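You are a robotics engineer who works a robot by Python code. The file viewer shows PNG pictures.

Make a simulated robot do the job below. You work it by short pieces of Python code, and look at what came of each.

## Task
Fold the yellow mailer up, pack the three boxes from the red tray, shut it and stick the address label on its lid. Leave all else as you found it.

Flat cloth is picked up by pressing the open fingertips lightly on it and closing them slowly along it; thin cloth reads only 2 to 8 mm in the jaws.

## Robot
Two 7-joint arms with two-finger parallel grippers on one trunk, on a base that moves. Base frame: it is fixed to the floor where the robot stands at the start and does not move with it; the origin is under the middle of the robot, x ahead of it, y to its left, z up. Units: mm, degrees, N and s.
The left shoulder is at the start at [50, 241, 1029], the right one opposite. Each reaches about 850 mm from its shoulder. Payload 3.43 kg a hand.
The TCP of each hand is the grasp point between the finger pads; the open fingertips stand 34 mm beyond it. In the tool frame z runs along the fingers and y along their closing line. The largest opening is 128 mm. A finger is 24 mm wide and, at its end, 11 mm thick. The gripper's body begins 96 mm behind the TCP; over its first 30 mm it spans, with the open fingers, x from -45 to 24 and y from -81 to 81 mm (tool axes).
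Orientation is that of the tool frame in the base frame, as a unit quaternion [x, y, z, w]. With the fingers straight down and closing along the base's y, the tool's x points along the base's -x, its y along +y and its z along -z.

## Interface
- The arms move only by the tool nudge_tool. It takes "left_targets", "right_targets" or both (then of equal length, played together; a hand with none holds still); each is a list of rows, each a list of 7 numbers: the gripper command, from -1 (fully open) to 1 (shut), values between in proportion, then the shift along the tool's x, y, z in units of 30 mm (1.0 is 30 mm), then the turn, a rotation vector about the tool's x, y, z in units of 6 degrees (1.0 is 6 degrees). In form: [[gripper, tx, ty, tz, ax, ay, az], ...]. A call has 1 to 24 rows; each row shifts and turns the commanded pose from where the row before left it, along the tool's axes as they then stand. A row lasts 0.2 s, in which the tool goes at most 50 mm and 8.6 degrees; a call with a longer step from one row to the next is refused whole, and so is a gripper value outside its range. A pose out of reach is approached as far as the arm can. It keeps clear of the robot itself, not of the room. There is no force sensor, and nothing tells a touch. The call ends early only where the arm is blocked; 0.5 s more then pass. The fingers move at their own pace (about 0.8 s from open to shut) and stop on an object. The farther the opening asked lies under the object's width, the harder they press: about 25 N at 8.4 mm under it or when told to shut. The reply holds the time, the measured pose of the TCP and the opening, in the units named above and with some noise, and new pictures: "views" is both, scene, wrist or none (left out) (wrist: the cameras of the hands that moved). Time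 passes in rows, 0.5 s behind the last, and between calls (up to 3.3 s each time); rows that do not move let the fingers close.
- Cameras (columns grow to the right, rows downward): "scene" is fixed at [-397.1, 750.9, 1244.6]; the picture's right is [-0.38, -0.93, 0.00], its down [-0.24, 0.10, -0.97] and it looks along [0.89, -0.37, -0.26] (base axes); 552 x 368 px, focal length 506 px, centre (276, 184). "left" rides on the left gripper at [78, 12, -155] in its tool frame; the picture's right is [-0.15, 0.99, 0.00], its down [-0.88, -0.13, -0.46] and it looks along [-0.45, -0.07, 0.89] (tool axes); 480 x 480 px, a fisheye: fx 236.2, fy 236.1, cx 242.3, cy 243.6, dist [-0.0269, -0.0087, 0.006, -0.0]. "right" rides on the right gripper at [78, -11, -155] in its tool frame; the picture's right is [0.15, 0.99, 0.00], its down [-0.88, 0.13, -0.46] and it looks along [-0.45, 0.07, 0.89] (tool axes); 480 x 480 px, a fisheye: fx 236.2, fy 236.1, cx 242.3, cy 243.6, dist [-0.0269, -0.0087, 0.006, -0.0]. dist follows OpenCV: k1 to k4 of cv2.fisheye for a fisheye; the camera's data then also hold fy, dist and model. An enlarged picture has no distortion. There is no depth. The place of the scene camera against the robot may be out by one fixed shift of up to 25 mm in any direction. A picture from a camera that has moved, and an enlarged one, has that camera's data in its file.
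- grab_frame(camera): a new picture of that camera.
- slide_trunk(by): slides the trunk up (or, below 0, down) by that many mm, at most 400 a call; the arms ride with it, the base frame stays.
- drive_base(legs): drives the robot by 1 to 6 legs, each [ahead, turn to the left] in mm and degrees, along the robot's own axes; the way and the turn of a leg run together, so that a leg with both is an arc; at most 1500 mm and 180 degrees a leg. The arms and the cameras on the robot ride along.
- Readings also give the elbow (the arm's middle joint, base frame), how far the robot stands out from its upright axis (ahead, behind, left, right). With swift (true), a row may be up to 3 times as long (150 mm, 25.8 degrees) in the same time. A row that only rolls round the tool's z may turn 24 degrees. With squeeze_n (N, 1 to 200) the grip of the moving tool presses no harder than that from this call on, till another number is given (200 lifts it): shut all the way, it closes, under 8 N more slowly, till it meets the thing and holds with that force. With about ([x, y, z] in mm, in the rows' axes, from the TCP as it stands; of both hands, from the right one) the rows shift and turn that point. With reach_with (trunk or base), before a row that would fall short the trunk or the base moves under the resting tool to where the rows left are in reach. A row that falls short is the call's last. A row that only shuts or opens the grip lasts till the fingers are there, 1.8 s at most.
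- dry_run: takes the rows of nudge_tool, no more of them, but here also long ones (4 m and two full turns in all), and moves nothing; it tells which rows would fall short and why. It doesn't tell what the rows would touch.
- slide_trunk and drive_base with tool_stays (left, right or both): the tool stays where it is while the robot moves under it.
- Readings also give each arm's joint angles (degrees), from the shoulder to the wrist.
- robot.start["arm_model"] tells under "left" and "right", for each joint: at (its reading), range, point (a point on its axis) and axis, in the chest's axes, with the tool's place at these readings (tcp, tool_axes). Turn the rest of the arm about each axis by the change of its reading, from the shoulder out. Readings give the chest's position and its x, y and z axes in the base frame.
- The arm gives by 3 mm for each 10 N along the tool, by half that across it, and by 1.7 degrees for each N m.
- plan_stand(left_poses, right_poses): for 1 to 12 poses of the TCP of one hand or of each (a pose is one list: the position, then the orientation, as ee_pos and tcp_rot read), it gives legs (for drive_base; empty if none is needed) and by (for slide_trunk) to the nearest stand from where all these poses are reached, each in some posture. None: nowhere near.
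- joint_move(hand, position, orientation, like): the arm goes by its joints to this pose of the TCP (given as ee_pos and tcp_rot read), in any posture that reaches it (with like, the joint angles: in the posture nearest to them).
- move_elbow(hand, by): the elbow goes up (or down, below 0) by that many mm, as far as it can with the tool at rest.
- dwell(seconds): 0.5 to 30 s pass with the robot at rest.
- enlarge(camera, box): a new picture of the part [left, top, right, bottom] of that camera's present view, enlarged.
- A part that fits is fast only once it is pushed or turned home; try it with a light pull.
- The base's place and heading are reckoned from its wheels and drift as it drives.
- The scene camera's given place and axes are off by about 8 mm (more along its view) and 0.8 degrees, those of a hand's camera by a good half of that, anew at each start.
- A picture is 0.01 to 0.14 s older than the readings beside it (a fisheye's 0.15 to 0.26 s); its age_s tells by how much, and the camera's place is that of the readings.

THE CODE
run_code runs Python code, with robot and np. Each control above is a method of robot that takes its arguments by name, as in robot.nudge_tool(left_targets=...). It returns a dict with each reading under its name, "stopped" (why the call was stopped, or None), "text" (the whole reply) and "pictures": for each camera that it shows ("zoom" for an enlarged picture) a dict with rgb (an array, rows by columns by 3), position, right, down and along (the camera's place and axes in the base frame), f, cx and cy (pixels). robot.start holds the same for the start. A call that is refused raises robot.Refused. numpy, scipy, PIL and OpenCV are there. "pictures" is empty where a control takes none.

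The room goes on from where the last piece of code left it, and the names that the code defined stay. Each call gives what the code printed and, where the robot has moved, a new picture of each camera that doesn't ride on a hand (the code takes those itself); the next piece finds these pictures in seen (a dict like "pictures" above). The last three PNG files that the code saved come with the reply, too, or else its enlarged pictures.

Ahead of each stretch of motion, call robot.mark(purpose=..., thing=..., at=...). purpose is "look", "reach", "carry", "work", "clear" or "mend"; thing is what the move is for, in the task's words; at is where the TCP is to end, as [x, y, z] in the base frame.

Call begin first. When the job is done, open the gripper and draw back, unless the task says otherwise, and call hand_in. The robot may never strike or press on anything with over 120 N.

Request:
begin()

```text
The code runs in /workdir/runs/start0.
clock: 0.0
left_ee_pos: [296.8, 461.3, 1087.2]
left_tcp_rot: [-0.001, 1.0, 0.0, 0.0]
left_gripper_width: 127.8
left_joint angles: [14.2, 121.6, 13.8, 94.9, 126.2, -113.0, 12.4]
left_elbow: [28.1, 502.7, 1195.4]
right_ee_pos: [303.9, 13.5, 1101.5]
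right_tcp_rot: [0.0, 1.0, 0.0, 0.0]
right_gripper_width: 128.0
right_joint angles: [122.0, 5.6, -66.5, 85.6, -56.7, 115.2, -85.5]
right_elbow: [311.6, -252.9, 1201.3]
trunk travel left (down, up): [-200.0, 201.0]
robot x, y, heading: [-0.3, -0.9, -0.3]
stands out: [373.0, 280.0, 569.0, 317.0]
chest position: [0.1, -0.6, 1028.3]
chest axes: [[1.0, 0.0, 0.0], [0.0, 1.0, 0.0], [0.0, 0.0, 1.0]]
at 0 s; pictures: scene
```

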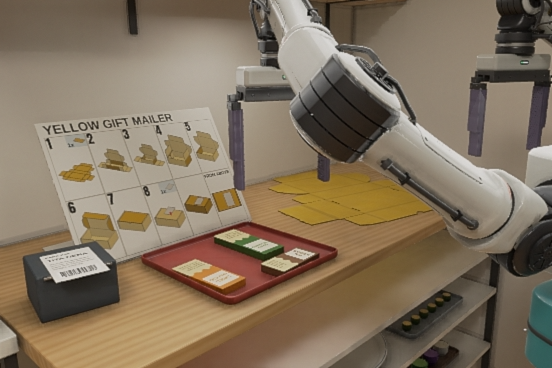

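```python
from PIL import Image
print(robot.start.keys())
print(robot.start['arm_model'])
def save(p,name):
    Image.fromarray(p['rgb']).save(name)
r=robot.enlarge(camera='scene',box=[30,100,260,270]); save(r['pictures']['zoom'],'a.png')
r=robot.grab_frame(camera='left'); save(r['pictures']['left'],'b.png'); print(r['text'])
r=robot.grab_frame(camera='right'); save(r['pictures']['right'],'c.png'); print(r['text'])
```

```text
dict_keys(['stopped', 'text', 'clock', 'left_ee_pos', 'left_tcp_rot', 'left_gripper_width', 'left_joint angles', 'left_elbow', 'right_ee_pos', 'right_tcp_rot', 'right_gripper_width', 'right_joint angles', 'right_elbow', 'trunk travel left (down, up)', 'robot x, y, heading', 'stands out', 'chest position', 'chest axes', 'pictures', 'arm_model'])
{'left': {'at': [14.21, 121.61, 13.85, 94.87, 126.17, -112.98, 12.45], 'range': [[-66.0, 170.0], [-23.0, 147.0], [-147.0, 147.0], [2.0, 144.0], [-164.0, 164.0], [-115.0, 115.0], [-172.0, 172.0]], 'point': [[50.0, 176.8, 0.0], [50.0, 241.2, 0.0], [38.0, 320.4, 47.3], [28.0, 502.6, 166.2], [113.2, 500.5, 214.6], [296.6, 460.2, 294.5], [296.6, 460.2, 239.5]], 'axis': [[0.0, -1.0, 0.0], [0.9694, 0.0, 0.2454], [0.1286, -0.8516, -0.5081], [0.435, 0.5089, -0.7429], [-0.8989, 0.1973, -0.3912], [-0.2143, -0.9768, -0.0001], [-0.0008, 0.0001, 1.0]], 'slides': [False, False, False, False, False, False, False], 'tcp': [296.8, 460.2, 58.5], 'tool_axes': [[-1.0, -0.0013, -0.0008], [-0.0013, 1.0, -0.0001], [0.0008, -0.0001, -1.0]]}, 'right': {'at': [122.05, 5.61, -66.48, 85.6, -56.69, 115.16, -85.52], 'range': [[-66.0, 170.0], [-23.0, 147.0], [-147.0, 147.0], [2.0, 144.0], [-164.0, 164.0], [-115.0, 115.0], [-172.0, 172.0]], 'point': [[50.0, -176.7, 0.0], [50.0, -241.1, 0.0], [128.4, -250.2, 49.1], [308.8, -253.2, 171.4], [319.0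, -169.9, 222.2], [304.6, 14.1, 308.9], [304.6, 14.1, 253.9]], 'axis': [[0.0, -1.0, 0.0], [0.5306, 0.0, -0.8476], [0.8435, -0.0978, 0.5281], [-0.5196, -0.3972, 0.7565], [-0.0707, 0.9023, 0.4252], [-0.9969, -0.0782, 0.0001], [-0.0001, 0.0, -1.0]], 'slides': [False, False, False, False, False, False, False], 'tcp': [304.6, 14.1, 72.9], 'tool_axes': [[-1.0, 0.0, 0.0001], [0.0, 1.0, 0.0], [-0.0001, 0.0, -1.0]]}}
taken
taken
at 0 s; pictures: a.png, b.png, c.png
```

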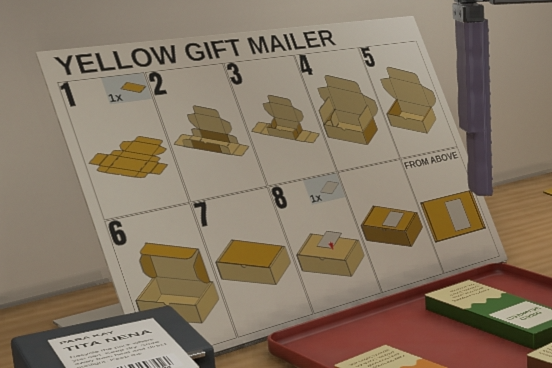

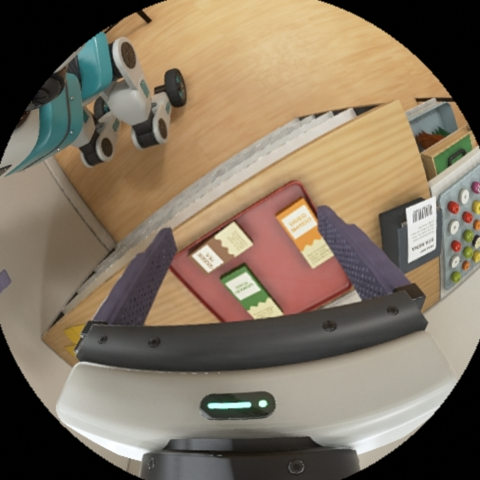

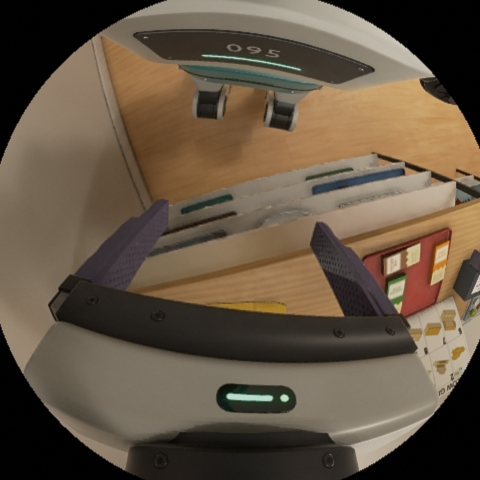

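```python
def zoom(cam,box,name):
    r=robot.enlarge(camera=cam,box=box); p=r['pictures']['zoom']; save(p,name); return p
p=zoom('scene',[50,125,142,186],'a.png'); print(p['rgb'].shape,{k:v for k,v in p.items() if k!='rgb'})
p=zoom('scene',[130,115,222,176],'b.png')
p=zoom('scene',[70,195,162,256],'c.png')
```

```text
(368, 552, 3) {'position': array([-397.1,  750.9, 1244.6]), 'right': array([-0.3791, -0.9253,  0.    ]), 'down': array([-0.2416,  0.099 , -0.9653]), 'along': array([ 0.8933, -0.366 , -0.261 ]), 'f': 3033.2, 'cx': 1356.0, 'cy': 355.0, 'age_s': 0.086}
at 0 s; pictures: a.png, b.png, c.png
```

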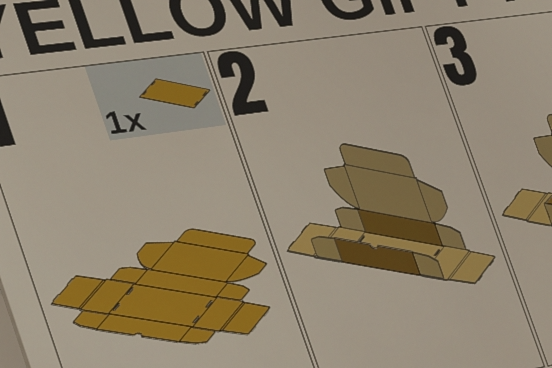

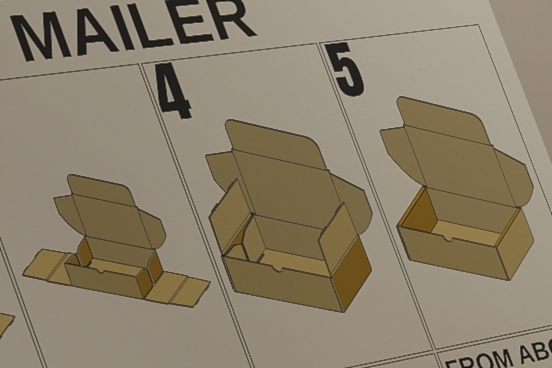

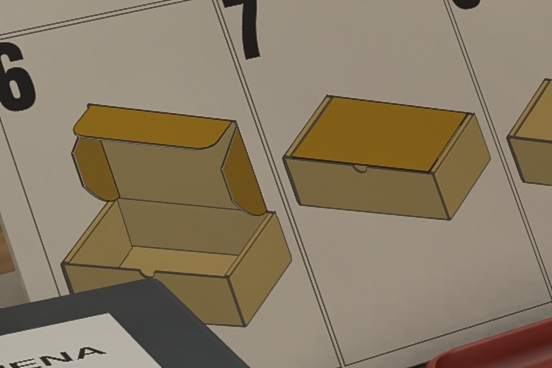

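```python
p=zoom('scene',[150,175,250,240],'a.png')
p=zoom('scene',[260,130,450,256],'b.png')
p=zoom('scene',[135,200,345,340],'c.png')
```

```text
at 0 s; pictures: a.png, b.png, c.png
```

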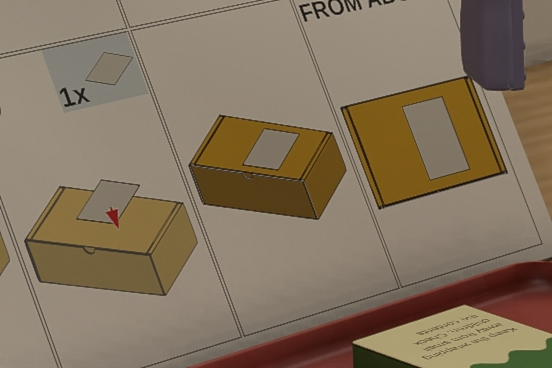

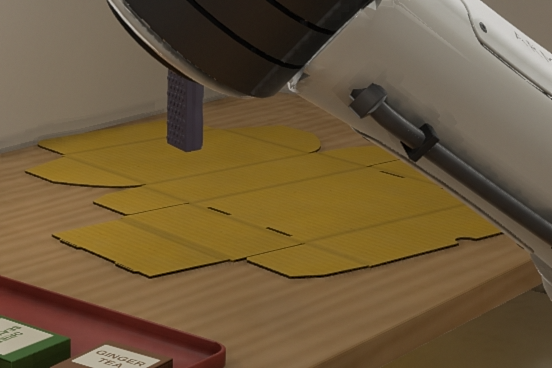

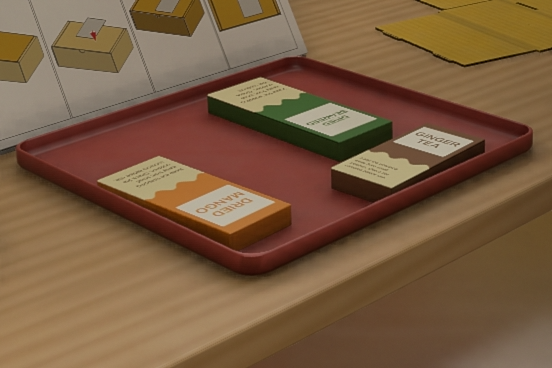

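```python
import cv2
from scipy.spatial.transform import Rotation as Rot
np.set_printoptions(precision=2,suppress=True,linewidth=160)
PL=robot.grab_frame(camera='left')['pictures']['left']
PR=robot.grab_frame(camera='right')['pictures']['right']
PS=robot.grab_frame(camera='scene')['pictures']['scene']
for p in (PL,PR,PS): print({k:v for k,v in p.items() if k!='rgb'})
def ray(p,u,v):
    f=p['f']; fy=p.get('fy',f)
    x=(u-p['cx'])/f; y=(v-p['cy'])/fy
    if p.get('dist') is not None:
        k=p['dist']; td=np.hypot(x,y); th=td
        for _ in range(20):
            th=td/(1+k[0]*th**2+k[1]*th**4+k[2]*th**6+k[3]*th**8)
        s=np.sin(th)/max(td,1e-9); d=np.array([x*s,y*s,np.cos(th)])
    else: d=np.array([x,y,1.])
    d=np.array(p['right'])*d[0]+np.array(p['down'])*d[1]+np.array(p['along'])*d[2]
    return np.array(p['position'],float),d/np.linalg.norm(d)
def proj(p,X):
    X=np.atleast_2d(np.array(X,float))-np.array(p['position'])
    x=X@np.array(p['right']);y=X@np.array(p['down']);z=X@np.array(p['along'])
    f=p['f']; fy=p.get('fy',f)
    if p.get('dist') is not None:
        k=p['dist']; r=np.hypot(x,y); th=np.arctan2(r,z)
        td=th*(1+k[0]*th**2+k[1]*th**4+k[2]*th**6+k[3]*th**8)
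        s=td/np.maximum(r,1e-9)
        return np.stack([p['cx']+f*x*s,p['cy']+fy*y*s],1)
    return np.stack([p['cx']+f*x/z,p['cy']+fy*y/z],1)
def onz(p,u,v,z):
    o,d=ray(p,u,v); return o+d*(z-o[2])/d[2]
def tri(obs):
    A=np.zeros((3,3));b=np.zeros(3);rs=[]
    for p,u,v in obs:
        o,d=ray(p,u,v);M=np.eye(3)-np.outer(d,d);A+=M;b+=M@o;rs.append((o,M))
    X=np.linalg.solve(A,b)
    return X,[round(float(np.linalg.norm(M@(X-o))),1) for o,M in rs]
ZL=zoom('left',[160,170,360,330],'a.png')
ZR=zoom('right',[340,200,480,340],'b.png')
ZR2=zoom('right',[140,230,340,330],'c.png')
for p in (ZL,ZR): print({k:v for k,v in p.items() if k!='rgb'},p['rgb'].shape)
```

```text
{'position': array([ 218.2,  471.6, 1242.3]), 'right': array([ 0.15,  0.99, -0.  ]), 'down': array([ 0.88, -0.13,  0.46]), 'along': array([ 0.45, -0.07, -0.89]), 'f': 236.2, 'cx': 242.3, 'cy': 243.6, 'fy': 236.1, 'dist': array([-0.03, -0.01,  0.01, -0.  ]), 'model': 'fisheye', 'age_s': 0.246}
{'position': array([ 227.2,    3.8, 1257.1]), 'right': array([-0.15,  0.99,  0.  ]), 'down': array([0.88, 0.13, 0.46]), 'along': array([ 0.45,  0.07, -0.89]), 'f': 236.2, 'cx': 242.3, 'cy': 243.6, 'fy': 236.1, 'dist': array([-0.03, -0.01,  0.01, -0.  ]), 'model': 'fisheye', 'age_s': 0.22}
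{'position': array([-397.1,  750.9, 1244.6]), 'right': array([-0.38, -0.93,  0.  ]), 'down': array([-0.24,  0.1 , -0.97]), 'along': array([ 0.89, -0.37, -0.26]), 'f': 505.5, 'cx': 276.0, 'cy': 184.0, 'age_s': 0.086}
{'position': array([ 218.2,  471.6, 1242.3]), 'right': array([ 0.15,  0.99, -0.  ]), 'down': array([ 0.88, -0.13,  0.46]), 'along': array([ 0.45, -0.07, -0.89]), 'f': 496.5, 'cx': 191.0, 'cy': 222.7, 'age_s': 0.246} (480, 480, 3)
{'position': array([ 227.2,    3.8, 1257.1]), 'right': array([-0.15,  0.99,  0.  ]), 'down': array([0.88, 0.13, 0.46]), 'along': array([ 0.45,  0.07, -0.89]), 'f': 194.7, 'cx': 62.1, 'cy': 62.1, 'age_s': 0.22} (480, 480, 3)
at 0 s; pictures: a.png, b.png, c.png
```

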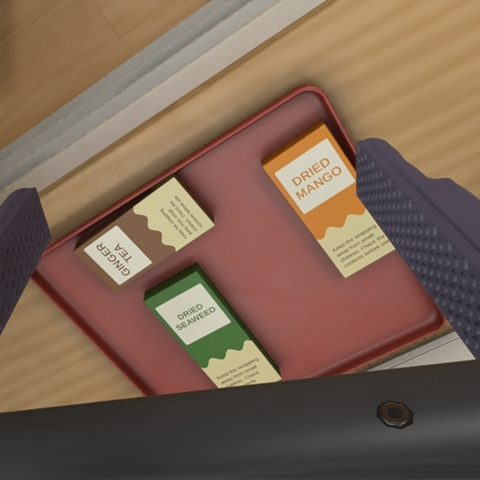

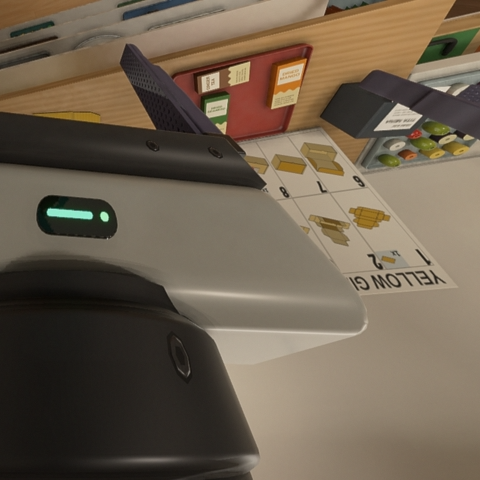

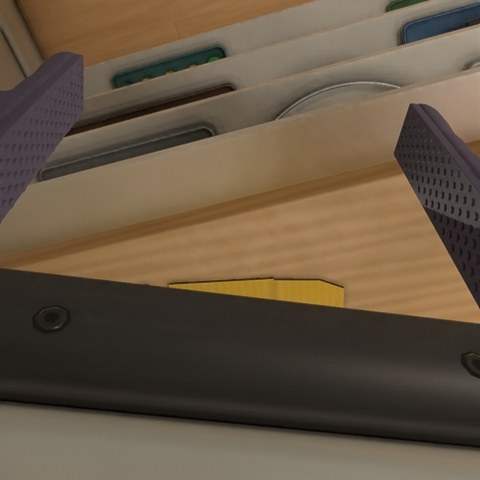

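```python
ZS=zoom('scene',[135,200,345,340],'a.png')
print(ZS['rgb'].shape)
# mango top corners
print(tri([(ZL,261,161),(ZS,291,204)]))
print(tri([(ZL,324,124),(ZS,229,235)]))
print(tri([(ZL,343,279),(ZS,158,156)]))
# ginger
print(tri([(ZL,174,177),(ZS,376,192)]))
print(tri([(ZL,214,222),(ZS,331,170)]))
print(tri([(ZL,113,288),(ZS,435,123)]))
print(tri([(ZL,75,246),(ZS,485,141)]))
# seaweed
print(tri([(ZL,144,300),(ZS,392,120)]))
print(tri([(ZL,197,269),(ZS,336,146)]))
print(tri([(ZL,261,161),(ZR,279,64)]))
print(tri([(ZL,324,124),(ZR,306,60)]))
print(tri([(ZL,174,177),(ZR,249,62)]))
print(tri([(ZL,214,222),(ZR,247,82)]))
```

```text
(368, 552, 3)
(array([360.13, 502.18, 864.72]), [5.2, 5.2])
(array([336.63, 552.01, 863.98]), [6.3, 6.3])
(array([481.81, 563.84, 862.52]), [8.6, 8.6])
(array([369.32, 433.85, 855.8 ]), [0.9, 0.9])
(array([410.88, 456.74, 859.96]), [6.6, 6.6])
(array([467.1 , 352.68, 856.87]), [8.5, 8.5])
(array([419.88, 330.83, 856.2 ]), [5.8, 5.8])
(array([484.36, 379.99, 857.58]), [7.5, 7.5])
(array([458.71, 435.02, 855.62]), [6.7, 6.7])
(array([356.33, 505.52, 877.99]), [1.3, 1.3])
(array([336.05, 554.47, 879.16]), [1.0, 1.0])
(array([360.44, 436.76, 878.12]), [0.5, 0.5])
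(array([407.6 , 462.92, 876.59]), [1.6, 1.6])
at 0 s; pictures: a.png
```

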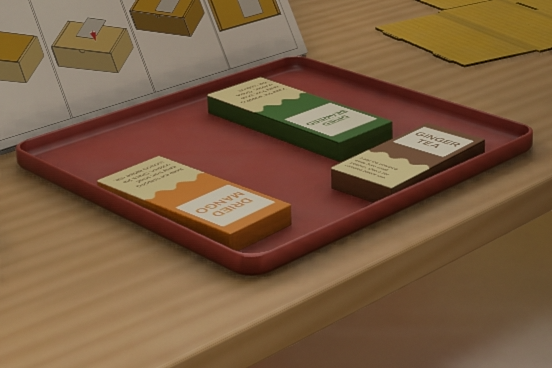

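```python
Z=858
print('edge R', [onz(PR,u,v,Z) for u,v in [(140,292),(250,262),(310,248),(400,220),(470,205)]])
print('edge L', [onz(PL,u,v,Z) for u,v in [(150,262),(300,160),(400,102)]])
print('mailer R',[onz(ZR2,u,v,Z) for u,v in [(168,283),(273,278),(322,279),(344,288)]])
def topview(p,z,x0,x1,y0,y1,s=1.0):
    # image: up=+x, left=+y
    xs=np.arange(x1,x0,-1/s); ys=np.arange(y1,y0,-1/s)
    XX,YY=np.meshgrid(xs,ys,indexing='ij')
    P=np.stack([XX.ravel(),YY.ravel(),np.full(XX.size,z)],1)
    uv=proj(p,P).astype(np.float32)
    return cv2.remap(p['rgb'],uv[:,0].reshape(XX.shape),uv[:,1].reshape(XX.shape),cv2.INTER_CUBIC)
Image.fromarray(topview(PS,842,100,1200,-500,1000,0.7)).save('a.png')
Image.fromarray(topview(PR,Z,100,1200,-500,1000,0.7)).save('b.png')
Image.fromarray(topview(PL,Z,100,1200,-500,1000,0.7)).save('c.png')
```

```text
edge R [array([ 590.66, -185.19,  858.  ]), array([468.05,  54.64, 858.  ]), array([419.93, 167.45, 858.  ]), array([323.44, 362.68, 858.  ]), array([223.73, 627.32, 858.  ])]
edge L [array([427.35, 251.26, 858.  ]), array([274.24, 558.81, 858.  ]), array([164.69, 773.54, 858.  ])]
mailer R [array([593.06, -24.4 , 858.  ]), array([570.71,  82.04, 858.  ]), array([564.7 , 132.23, 858.  ]), array([573.25, 157.5 , 858.  ])]
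at 0 s; pictures: a.png, b.png, c.png
```

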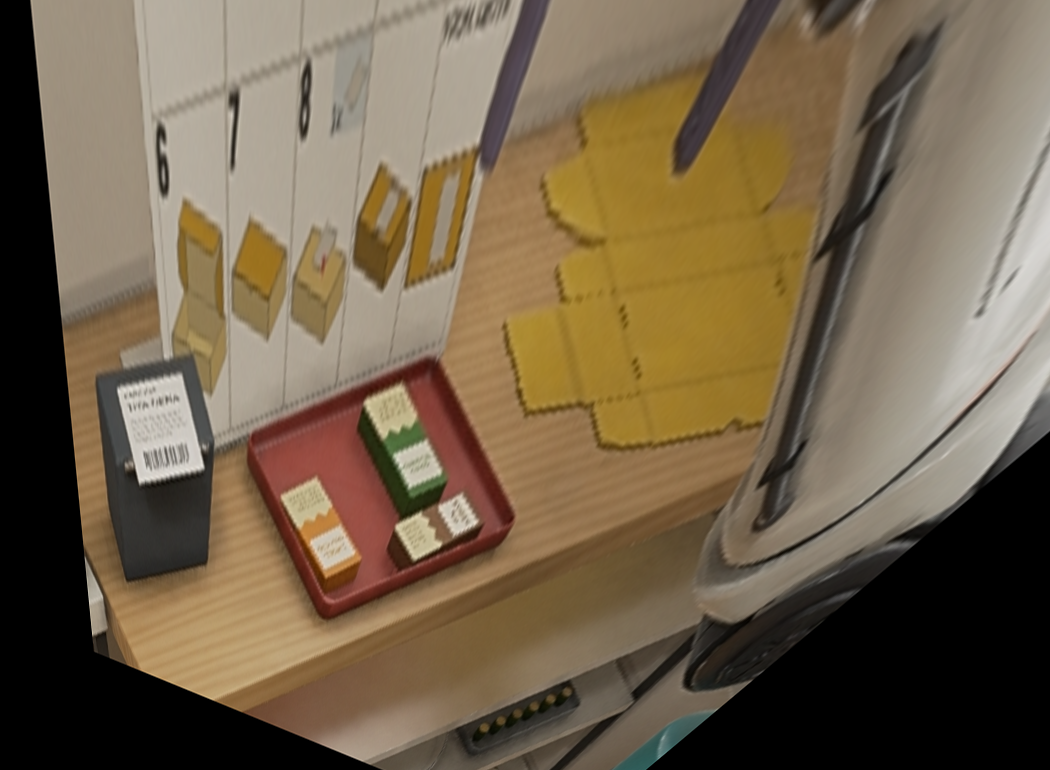

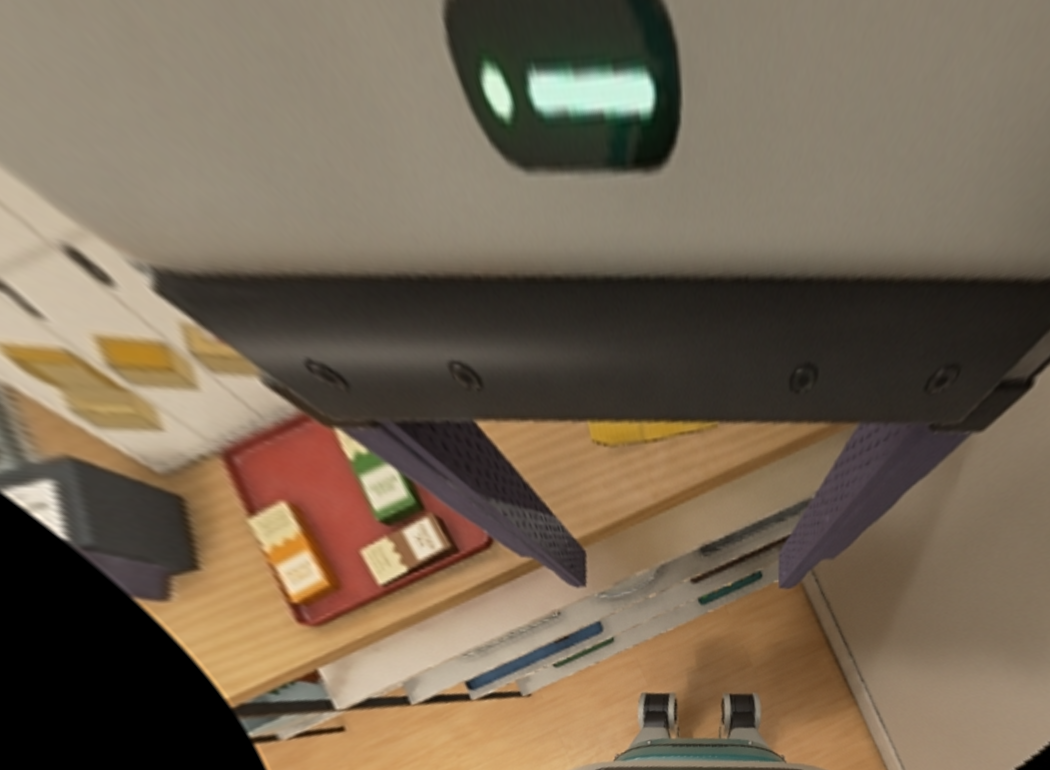

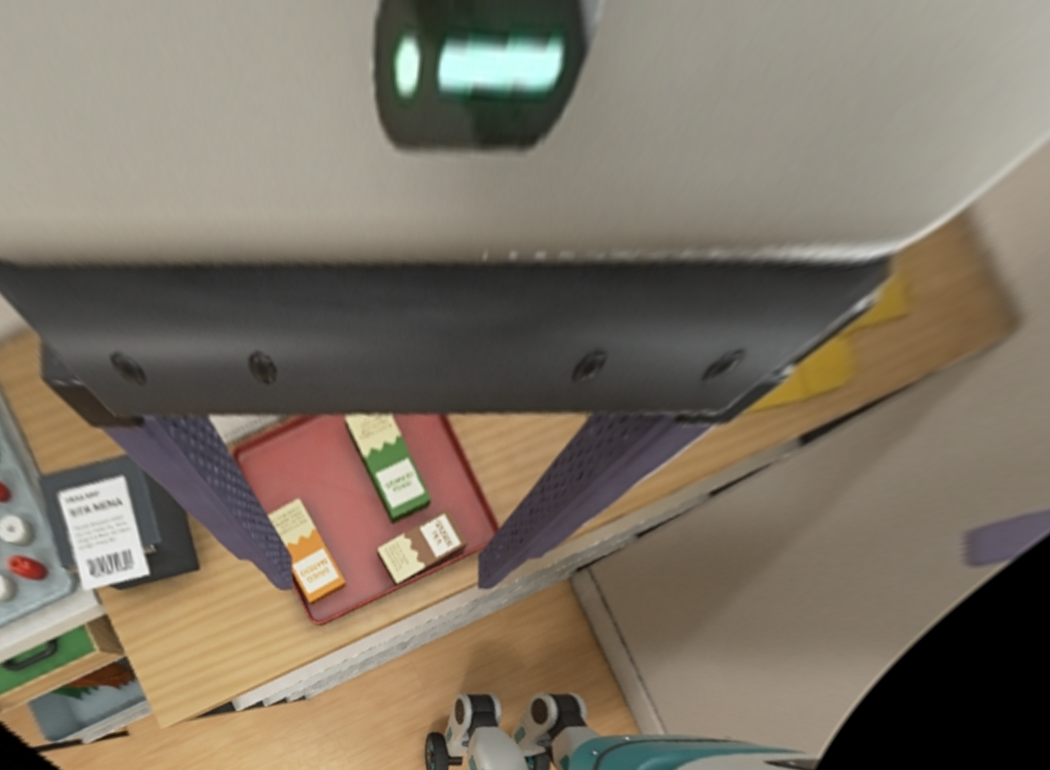

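```python
ZS1=zoom('scene',[265,180,357,241],'a.png')
ZS2=zoom('scene',[345,165,437,226],'b.png')
ZS3=zoom('scene',[15,225,135,325],'c.png')
for z in (0,50,100): print(z,[onz(PR,u,v,z) for u,v in [(208,119),(281,130),(250,92)]],[onz(PL,u,v,z) for u,v in [(98,166),(152,149),(178,106)]])
for z in (200,400,600): print(z,[onz(PR,u,v,z) for u,v in [(250,92)]])
```

```text
0 [array([ 175.23, -182.43,    0.  ]), array([178.95, 200.31,   0.  ]), array([-0.64, 10.37,  0.  ])] [array([ 204.24, -402.58,    0.  ]), array([206.88, -22.23,   0.  ]), array([  8.  , 165.42,   0.  ])]
50 [array([ 177.3 , -175.03,   50.  ]), array([180.87, 192.49,  50.  ]), array([ 8.43, 10.11, 50.  ])] [array([ 204.8, -367.4,   50. ]), array([207.33,  -2.36,  50.  ]), array([ 16.46, 177.75,  50.  ])]
100 [array([ 179.36, -167.62,  100.  ]), array([182.79, 184.68, 100.  ]), array([ 17.49,   9.85, 100.  ])] [array([ 205.36, -332.21,  100.  ]), array([207.79,  17.52, 100.  ]), array([ 24.92, 190.07, 100.  ])]
200 [array([ 35.61,   9.32, 200.  ])]
400 [array([ 71.86,   8.28, 400.  ])]
600 [array([108.11,   7.23, 600.  ])]
at 0 s; pictures: a.png, b.png, c.png
```

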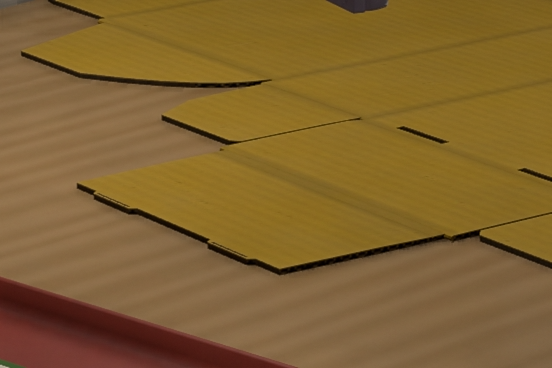

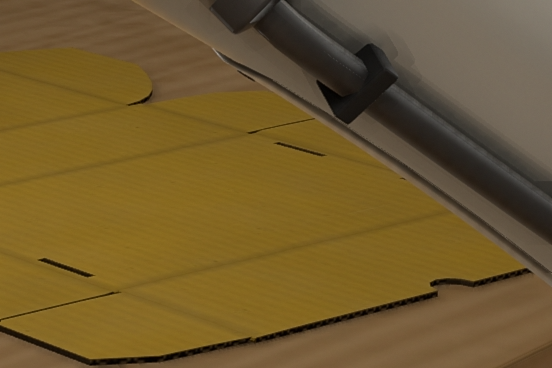

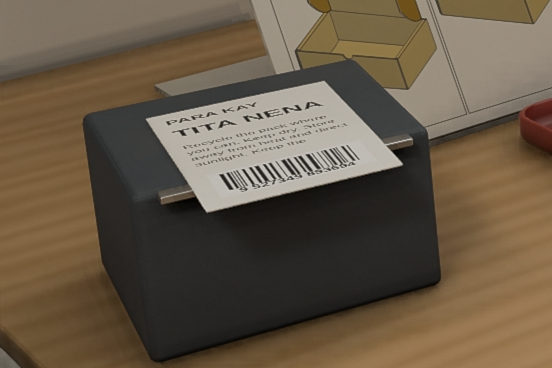

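```python
ZR3=zoom('right',[80,20,300,240],'a.png')
ZR4=zoom('right',[280,100,480,300],'b.png')
ZL2=zoom('left',[20,20,280,280],'c.png')
th=np.radians(25.3)
def ab(P): P=np.array(P); return np.array([P[0]*np.cos(th)+P[1]*np.sin(th),-P[0]*np.sin(th)+P[1]*np.cos(th),P[2]])
print('wall',[ab(onz(PR,u,v,0)) for u,v in [(103,40),(125,120),(155,205)]])
for z in (50,150,250): print('low shelf',z,[ab(onz(PR,u,v,z)) for u,v in [(200,197),(290,172),(375,154)]],[ab(onz(PL,u,v,z)) for u,v in [(150,222),(300,118)]])
print('edge R', [ab(onz(PR,u,v,Z)) for u,v in [(140,292),(250,262),(310,248),(400,220),(470,205)]])
```

```text
wall [array([-730.59, -679.34,    0.  ]), array([-111.15, -682.18,    0.  ]), array([ 432.42, -695.2 ,    0.  ])]
low shelf 50 [array([ 465.61, -408.38,   50.  ]), array([471.82,  84.64,  50.  ]), array([474.54, 606.28,  50.  ])] [array([ 497.  , -370.57,   50.  ]), array([483.27, 619.46,  50.  ])]
low shelf 150 [array([ 444.19, -382.31,  150.  ]), array([449.88,  69.87, 150.  ]), array([452.38, 548.3 , 150.  ])] [array([ 488.77, -311.55,  150.  ]), array([476.19, 595.45, 150.  ])]
low shelf 250 [array([ 422.77, -356.23,  250.  ]), array([427.95,  55.1 , 250.  ]), array([430.21, 490.31, 250.  ])] [array([ 480.53, -252.53,  250.  ]), array([469.11, 571.43, 250.  ])]
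edge R [array([ 454.86, -419.85,  858.  ]), array([ 446.51, -150.62,  858.  ]), array([451.21, -28.08, 858.  ]), array([447.41, 189.66, 858.  ]), array([470.36, 471.54, 858.  ])]
at 0 s; pictures: a.png, b.png, c.png
```

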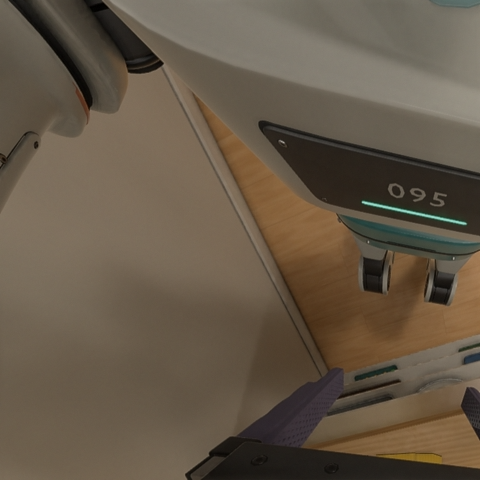

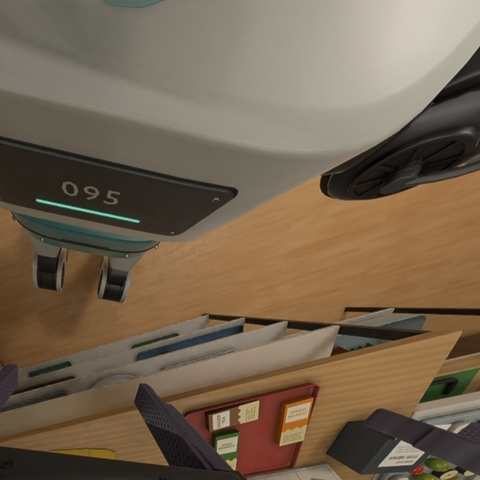

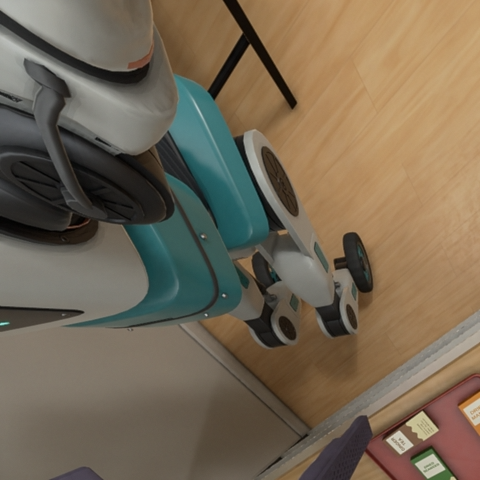

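```python
print('kneeL',tri([(PR,281,131),(PL,150,149)]))
print('kneeR',tri([(PR,208,119),(PL,97,166)]))
print('kneeL hub',tri([(ZR4,126,290),(ZL2,352,317)]))
AM=robot.start['arm_model']
def fk(side,q,full=False):
    m=AM[side]; R=np.eye(3); t=np.zeros(3); pts=[];axs=[]
    for i in range(7):
        p=np.array(m['point'][i]); a=np.array(m['axis'][i]); a=a/np.linalg.norm(a)
        pts.append(R@p+t); axs.append(R@a)
        Ri=Rot.from_rotvec(a*np.radians(q[i]-m['at'][i])).as_matrix()
        t=R@(p-Ri@p)+t; R=R@Ri
    P=R@np.array(m['tcp'])+t; M=R@np.array(m['tool_axes']).T
    return (P,M,np.array(pts),np.array(axs)) if full else (P,M)
for s in ('left','right'):
    P,M,pts,axs=fk(s,AM[s]['at'],True)
    print(s,np.linalg.norm(pts[3]-pts[1]),np.linalg.norm(pts[5]-pts[3]),np.linalg.norm(P-pts[5]))
    P,M,pts,axs=fk(s,[0]*7,True); print(P,M,pts,axs,sep='\n')
import inspect
print([m for m in dir(robot) if not m.startswith('_')])
```

```text
kneeL (array([203.62, 135.8 , 417.7 ]), [5.0, 5.0])
kneeR (array([ 199.7 , -121.63,  407.44]), [7.6, 7.6])
kneeL hub (array([144.5 , 186.71, 374.63]), [0.8, 0.8])
left 310.54210664578164 300.6735937856865 236.0000847457475
[  49.97  241.13 -845.9 ]
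[[-1.  0. -0.]
 [ 0.  1.  0.]
 [ 0.  0. -1.]]
[[  50.    176.8     0.  ]
 [  50.    241.2     0.  ]
 [  49.97  241.25  -93.03]
 [  70.01  241.2  -309.9 ]
 [  49.94  241.16 -405.83]
 [  49.99  241.12 -609.9 ]
 [  49.94  241.11 -664.9 ]]
[[ 0. -1.  0.]
 [ 1.  0. -0.]
 [ 0. -0.  1.]
 [-0. -1.  0.]
 [ 0.  0.  1.]
 [ 0. -1. -0.]
 [ 0. -0.  1.]]
right 310.6474046246001 300.62132326233944 235.99999999999997
[  50.06 -241.1  -845.96]
[[-1.  0.  0.]
 [ 0.  1. -0.]
 [-0. -0. -1.]]
[[  50.   -176.7     0.  ]
 [  50.   -241.1     0.  ]
 [  50.01 -241.11  -92.95]
 [  69.97 -241.08 -310.01]
 [  50.   -241.12 -406.05]
 [  50.01 -241.1  -609.96]
 [  50.02 -241.1  -664.96]]
[[ 0. -1.  0.]
 [-1.  0.  0.]
 [-0. -0. -1.]
 [-0. -1. -0.]
 [ 0.  0. -1.]
 [ 0. -1.  0.]
 [ 0. -0. -1.]]
['Refused', 'start']
at 0 s; pictures: none, as the robot has not moved
```

```python
ZS4=zoom('scene',[280,0,460,120],'a.png')
ZS5=zoom('scene',[100,0,280,120],'b.png')
ZS6=zoom('scene',[400,0,552,200],'c.png')
print('back edge of table',[ab(onz(PS,u,v,842)) for u,v in [(0,245),(35,236),(262,183)]])
```

```text
back edge of table [array([1063.61,  506.12,  842.  ]), array([1062.55,  433.76,  842.  ]), array([1006.11, -230.37,  842.  ])]
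at 0 s; pictures: a.png, b.png, c.png
```

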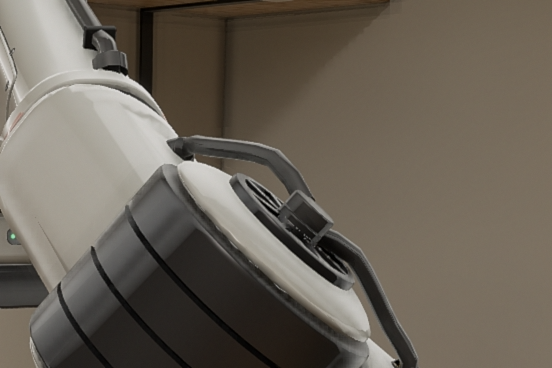

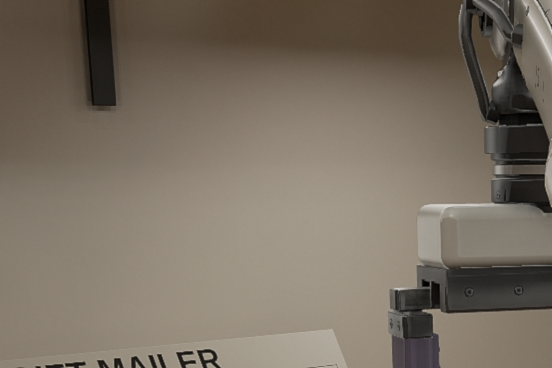

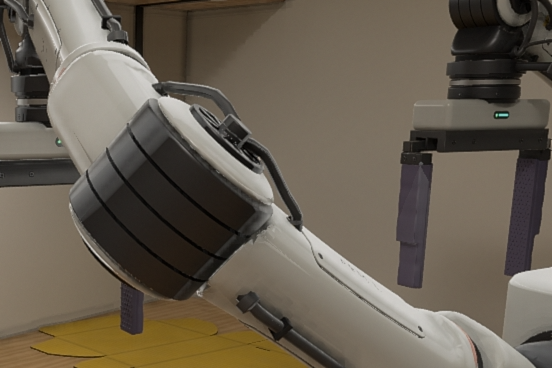

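```python
def onplane(p,u,v,n,c):
    o,d=ray(p,u,v); n=np.array(n,float); return o+d*(c-n@o)/(n@d)
nb=[-np.sin(th),np.cos(th),0]
print('corner',ab(onplane(ZS4,226,18,nb,-700)),'shelf front',ab(onplane(ZS4,388,3,nb,-700)))
ZF=zoom('scene',[455,45,552,165],'a.png')
ZF2=zoom('scene',[200,55,340,195],'b.png')
for Zp in (ZF,ZF2): print(Zp['rgb'].shape,Zp['f'])
```

```text
corner [1012.3  -700.   1383.22] shelf front [ 810.75 -700.   1387.86]
(368, 552, 3) 1550.3
(368, 552, 3) 1328.8
at 0 s; pictures: a.png, b.png
```

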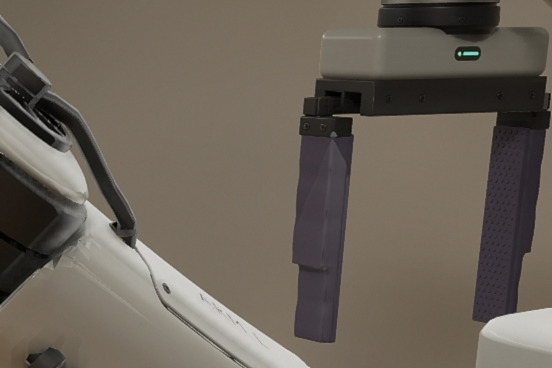

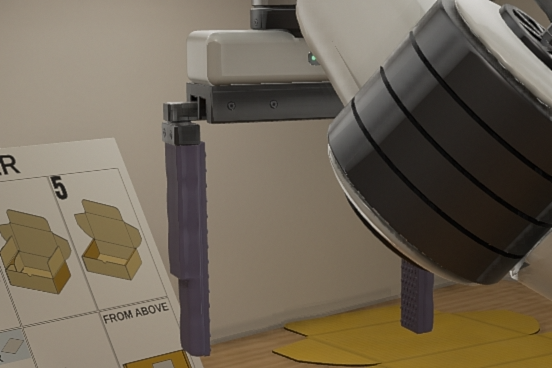

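```python
robot.mark(purpose='reach',thing='yellow mailer',at=[304,14,1290])
r=robot.slide_trunk(by=190); print(r['text'])
PL1=robot.grab_frame(camera='left')['pictures']['left']; PR1=robot.grab_frame(camera='right')['pictures']['right']
PL1=robot.grab_frame(camera='left')['pictures']['left']
save(PL1,'a.png'); save(PR1,'b.png')
ZL3=zoom('left',[20,20,280,280],'c.png')
```

```text
clock: 2.9
left_ee_pos: [296.7, 460.7, 1277.0]
left_tcp_rot: [-0.001, 1.0, 0.0, 0.0]
left_gripper_width: 127.8
left_joint angles: [14.2, 121.5, 14.0, 94.9, 126.1, -113.1, 12.5]
left_elbow: [24.9, 501.2, 1382.4]
right_ee_pos: [305.0, 14.9, 1290.2]
right_tcp_rot: [0.0, 1.0, 0.0, 0.0]
right_gripper_width: 128.0
right_joint angles: [122.0, 5.7, -66.5, 85.6, -56.7, 115.2, -85.5]
right_elbow: [307.5, -253.2, 1389.4]
trunk travel left (down, up): [-390.0, 11.0]
robot x, y, heading: [-0.3, -0.9, -0.3]
stands out: [373.0, 280.0, 570.0, 317.0]
chest position: [-0.2, 0.4, 1219.9]
chest axes: [[1.0, 0.0, 0.0], [0.0, 1.0, 0.0], [0.0, 0.0, 1.0]]
at 3 s; pictures: scene, a.png, b.png, c.png
```

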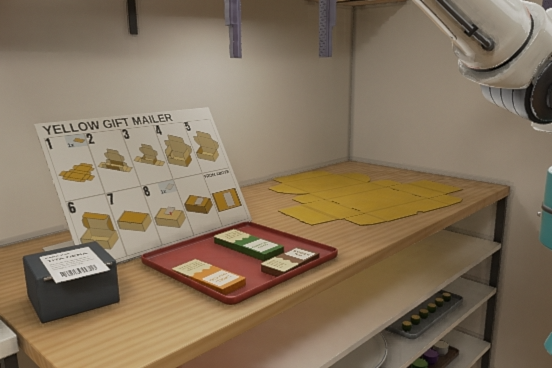

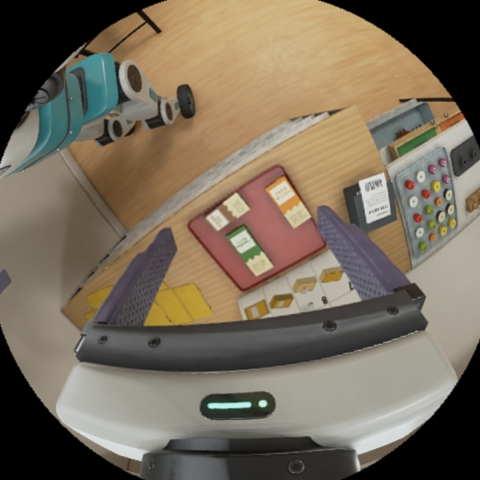

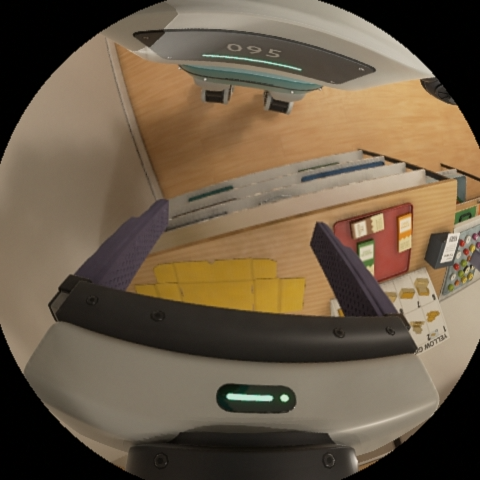

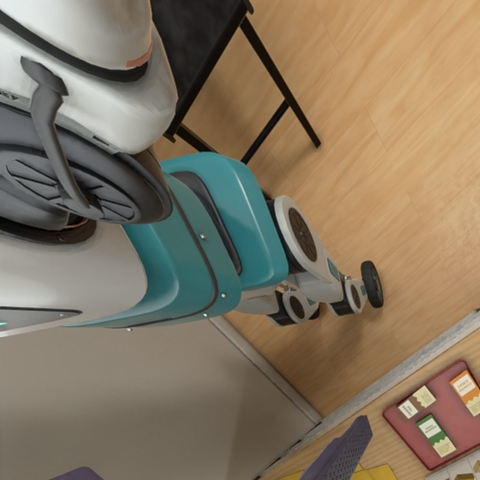

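```python
S0=robot.grab_frame(camera='scene')['pictures']['scene']
SA=zoom('scene',[262,160,372,233],'a.png')
SB=zoom('scene',[360,160,470,233],'b.png')
RA=zoom('right',[120,200,320,330],'c.png')
print('kneeL',tri([(PR1,279,112),(PL1,163,124)]))
for z in (800,900,1000,1100): print(z,onz(PR1,250,92,z),onz(ZL3,272,282,z),onz(ZL3,205,316,z))
```

```text
kneeL (array([110.73, 143.42, 419.2 ]), [1.8, 1.8])
800 [110.13   7.57 800.  ] [ 59.9   85.92 800.  ] [ 105.02 -134.41  800.  ]
900 [128.33   7.09 900.  ] [ 84.98 146.86 900.  ] [122.97 -38.66 900.  ]
1000 [ 146.53    6.62 1000.  ] [ 110.05  207.8  1000.  ] [ 140.91   57.09 1000.  ]
1100 [ 164.72    6.14 1100.  ] [ 135.13  268.74 1100.  ] [ 158.86  152.84 1100.  ]
at 3 s; pictures: a.png, b.png, c.png
```

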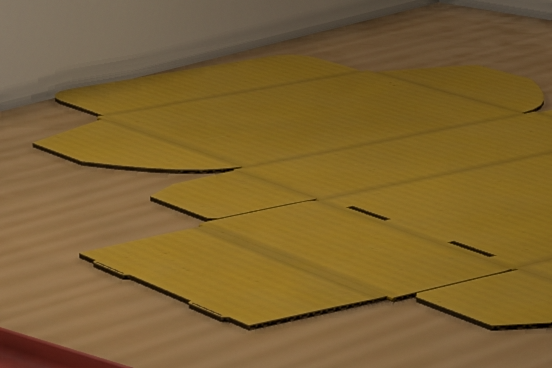

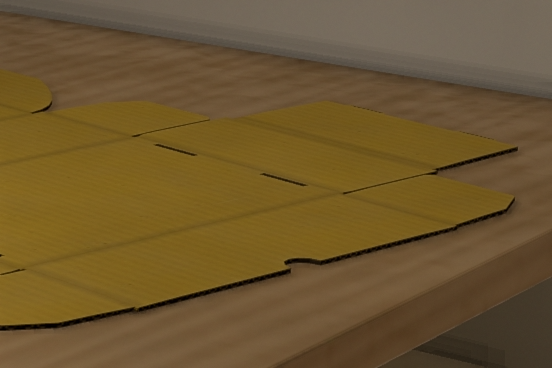

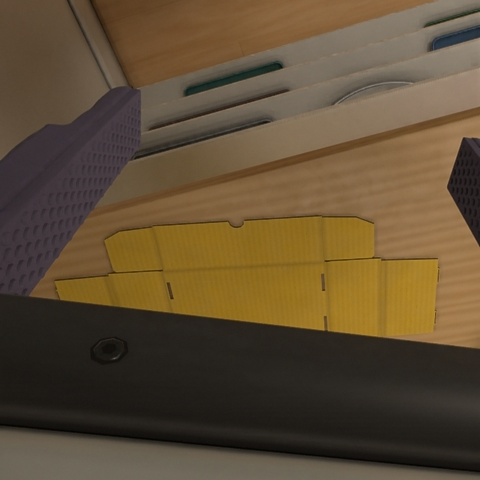

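```python
def endpose(legs,x=0,y=0,h=0):
    for L,t in legs:
        tr=np.radians(t); c=L if abs(t)<1e-6 else 2*L/tr*np.sin(tr/2)
        x+=c*np.cos(np.radians(h+t/2)); y+=c*np.sin(np.radians(h+t/2)); h+=t
    return x,y,h
legs=[[137,-24],[137,36.3]]
e=endpose(legs,-.3,-.9,-.3); print(e,ab([e[0],e[1],0]))
robot.mark(purpose='reach',thing='yellow mailer',at=[560,35,1290])
r=robot.drive_base(legs=legs); print(r['text'])
robot.grab_frame(camera='left')
PL2=robot.grab_frame(camera='left')['pictures']['left']; PR2=robot.grab_frame(camera='right')['pictures']['right']
save(PL2,'a.png'); save(PR2,'b.png')
```

```text
(np.float64(266.52365245403735), np.float64(-44.305073631566515), 11.999999999999996) [ 222.03 -153.96    0.  ]
clock: 10.2
left_ee_pos: [509.8, 420.7, 1277.9]
left_tcp_rot: [-0.016, 1.0, 0.0, -0.001]
left_gripper_width: 127.8
left_joint angles: [14.1, 121.6, 14.0, 94.9, 126.2, -113.1, 12.5]
left_elbow: [240.0, 455.4, 1386.2]
right_ee_pos: [531.5, -25.6, 1291.3]
right_tcp_rot: [-0.016, 1.0, 0.0, 0.0]
right_gripper_width: 128.0
right_joint angles: [122.0, 5.6, -66.5, 85.6, -56.7, 115.1, -85.5]
right_elbow: [544.9, -293.5, 1385.6]
trunk travel left (down, up): [-390.0, 11.0]
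robot x, y, heading: [228.5, -47.7, 1.9]
stands out: [373.0, 280.0, 570.0, 317.0]
chest position: [228.0, -49.5, 1218.7]
chest axes: [[0.9995, 0.031, 0.0], [-0.031, 0.9995, 0.0], [0.0, 0.0, 1.0]]
stopped in leg 2: the robot was blocked (the scanner: something stands in the base's way); the commanded pose is now the measured one
at 10 s; pictures: scene, a.png, b.png
```

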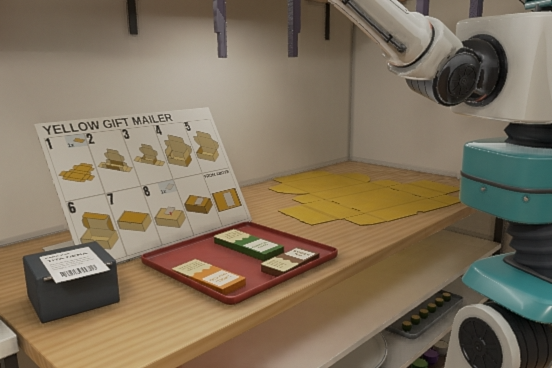

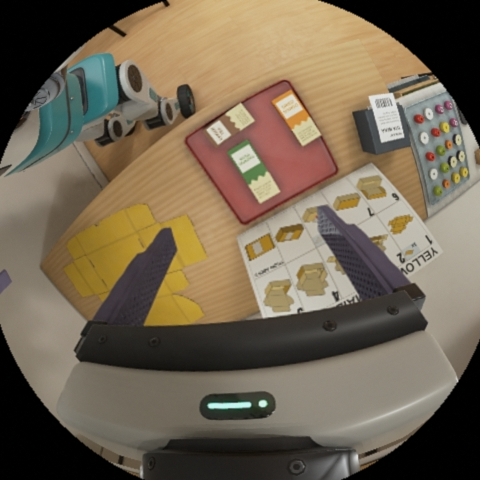

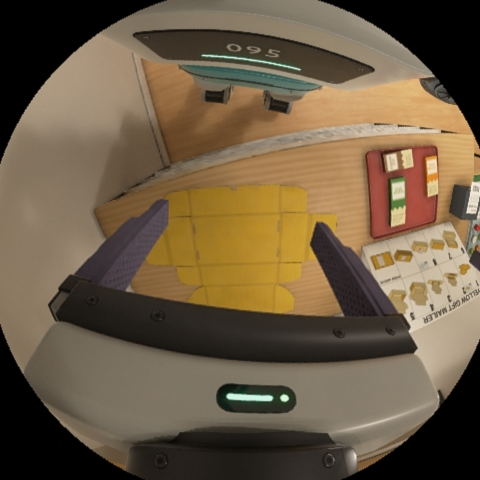

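```python
RB=zoom('right',[140,150,340,350],'a.png')
RC=zoom('right',[235,175,345,285],'b.png')
RD=zoom('right',[135,175,245,285],'c.png')
```

```text
at 10 s; pictures: a.png, b.png, c.png
```

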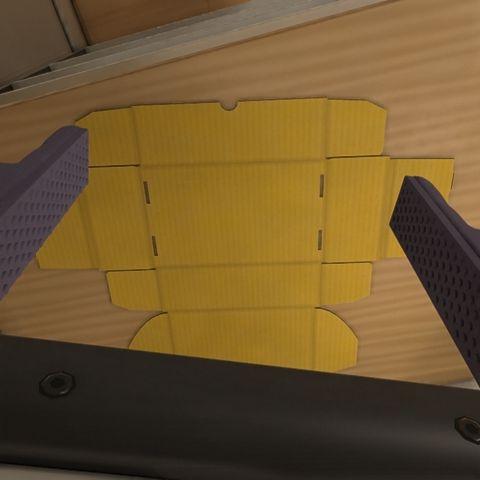

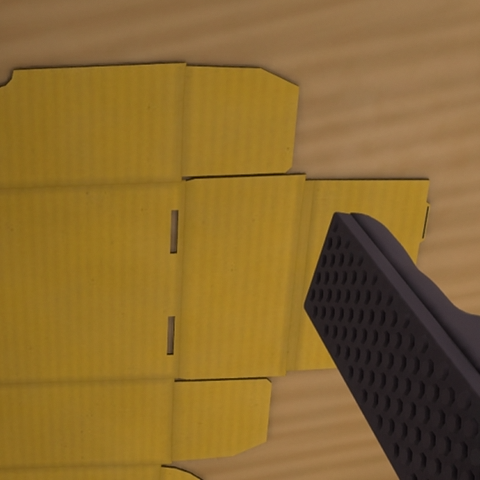

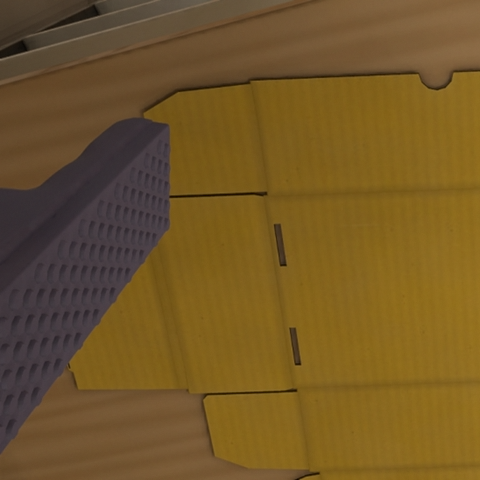

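```python
LB=zoom('left',[60,180,230,350],'a.png')
LC=zoom('left',[180,70,345,235],'b.png')
LD=zoom('left',[340,80,430,170],'c.png')
```

```text
at 10 s; pictures: a.png, b.png, c.png
```

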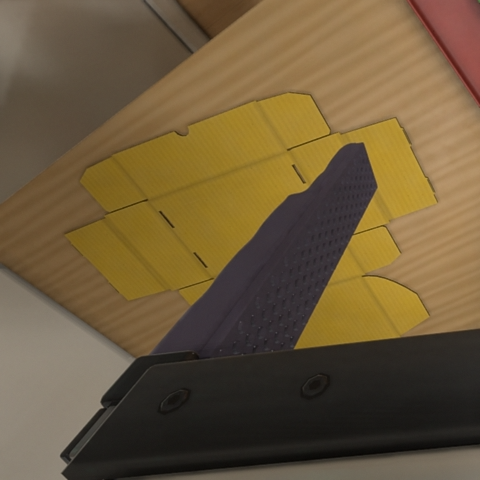

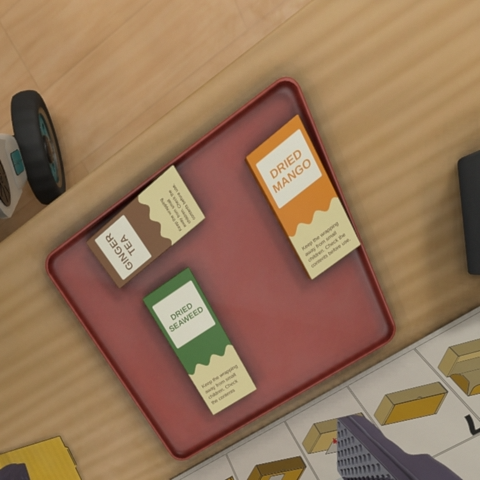

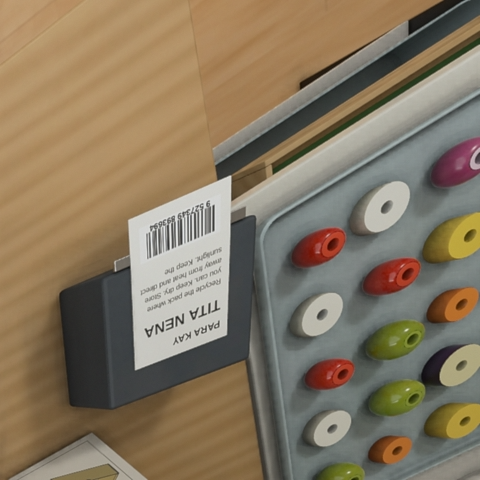

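```python
pts={'FwL':[(RB,327,98),(LB,255,101)],'FwR':[(RB,132,105),(LB,111,154)],
'earFLtip':[(RB,386,110),(LB,311,95)],'SLfront':[(RB,454,159),(LB,395,118)],
'SRback':[(RB,40,268),(LB,128,301)],'slotR1a':[(RB,145,181),(LB,161,212)],'slotR2b':[(RB,156,255),(LB,206,267)],
'slotL1a':[(RB,322,175),(LB,293,165)],'SLstep':[(RB,390,156),(LB,340,132)],'earBL':[(RB,370,296),(LB,402,256)]}
for k,o in pts.items(): print(k,*tri(o))
def rect(p,z,org,ang,u0,u1,v0,v1,s=2.0):
    us=np.arange(u1,u0,-1/s); vs=np.arange(v1,v0,-1/s)
    U,V=np.meshgrid(us,vs,indexing='ij'); c,sn=np.cos(np.radians(ang)),np.sin(np.radians(ang))
    P=np.stack([org[0]+U.ravel()*c-V.ravel()*sn,org[1]+U.ravel()*sn+V.ravel()*c,np.full(U.size,z)],1)
    uv=proj(p,P).astype(np.float32)
    return cv2.remap(p['rgb'],uv[:,0].reshape(U.shape),uv[:,1].reshape(U.shape),cv2.INTER_CUBIC)
Image.fromarray(rect(RB,860,(730,0),12,-180,320,-300,300,1.6)).save('a.png')
```

```text
FwL [572.92  81.   860.56] [4.5, 4.5]
FwR [ 624.03 -149.23  859.1 ] [5.1, 5.1]
earFLtip [574.45 156.03 857.92] [4.2, 4.2]
SLfront [618.45 259.96 860.02] [3.8, 3.8]
SRback [ 887.94 -265.09  852.78] [6.3, 6.3]
slotR1a [ 723.62 -125.87  855.66] [6.4, 6.4]
slotR2b [ 832.55 -101.    856.2 ] [5.2, 5.2]
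slotL1a [670.45  99.97 859.66] [4.4, 4.4]
SLstep [630.21 179.42 857.48] [4.1, 4.1]
earBL [846.16 218.76 857.44] [5.3, 5.3]
at 10 s; pictures: a.png
```

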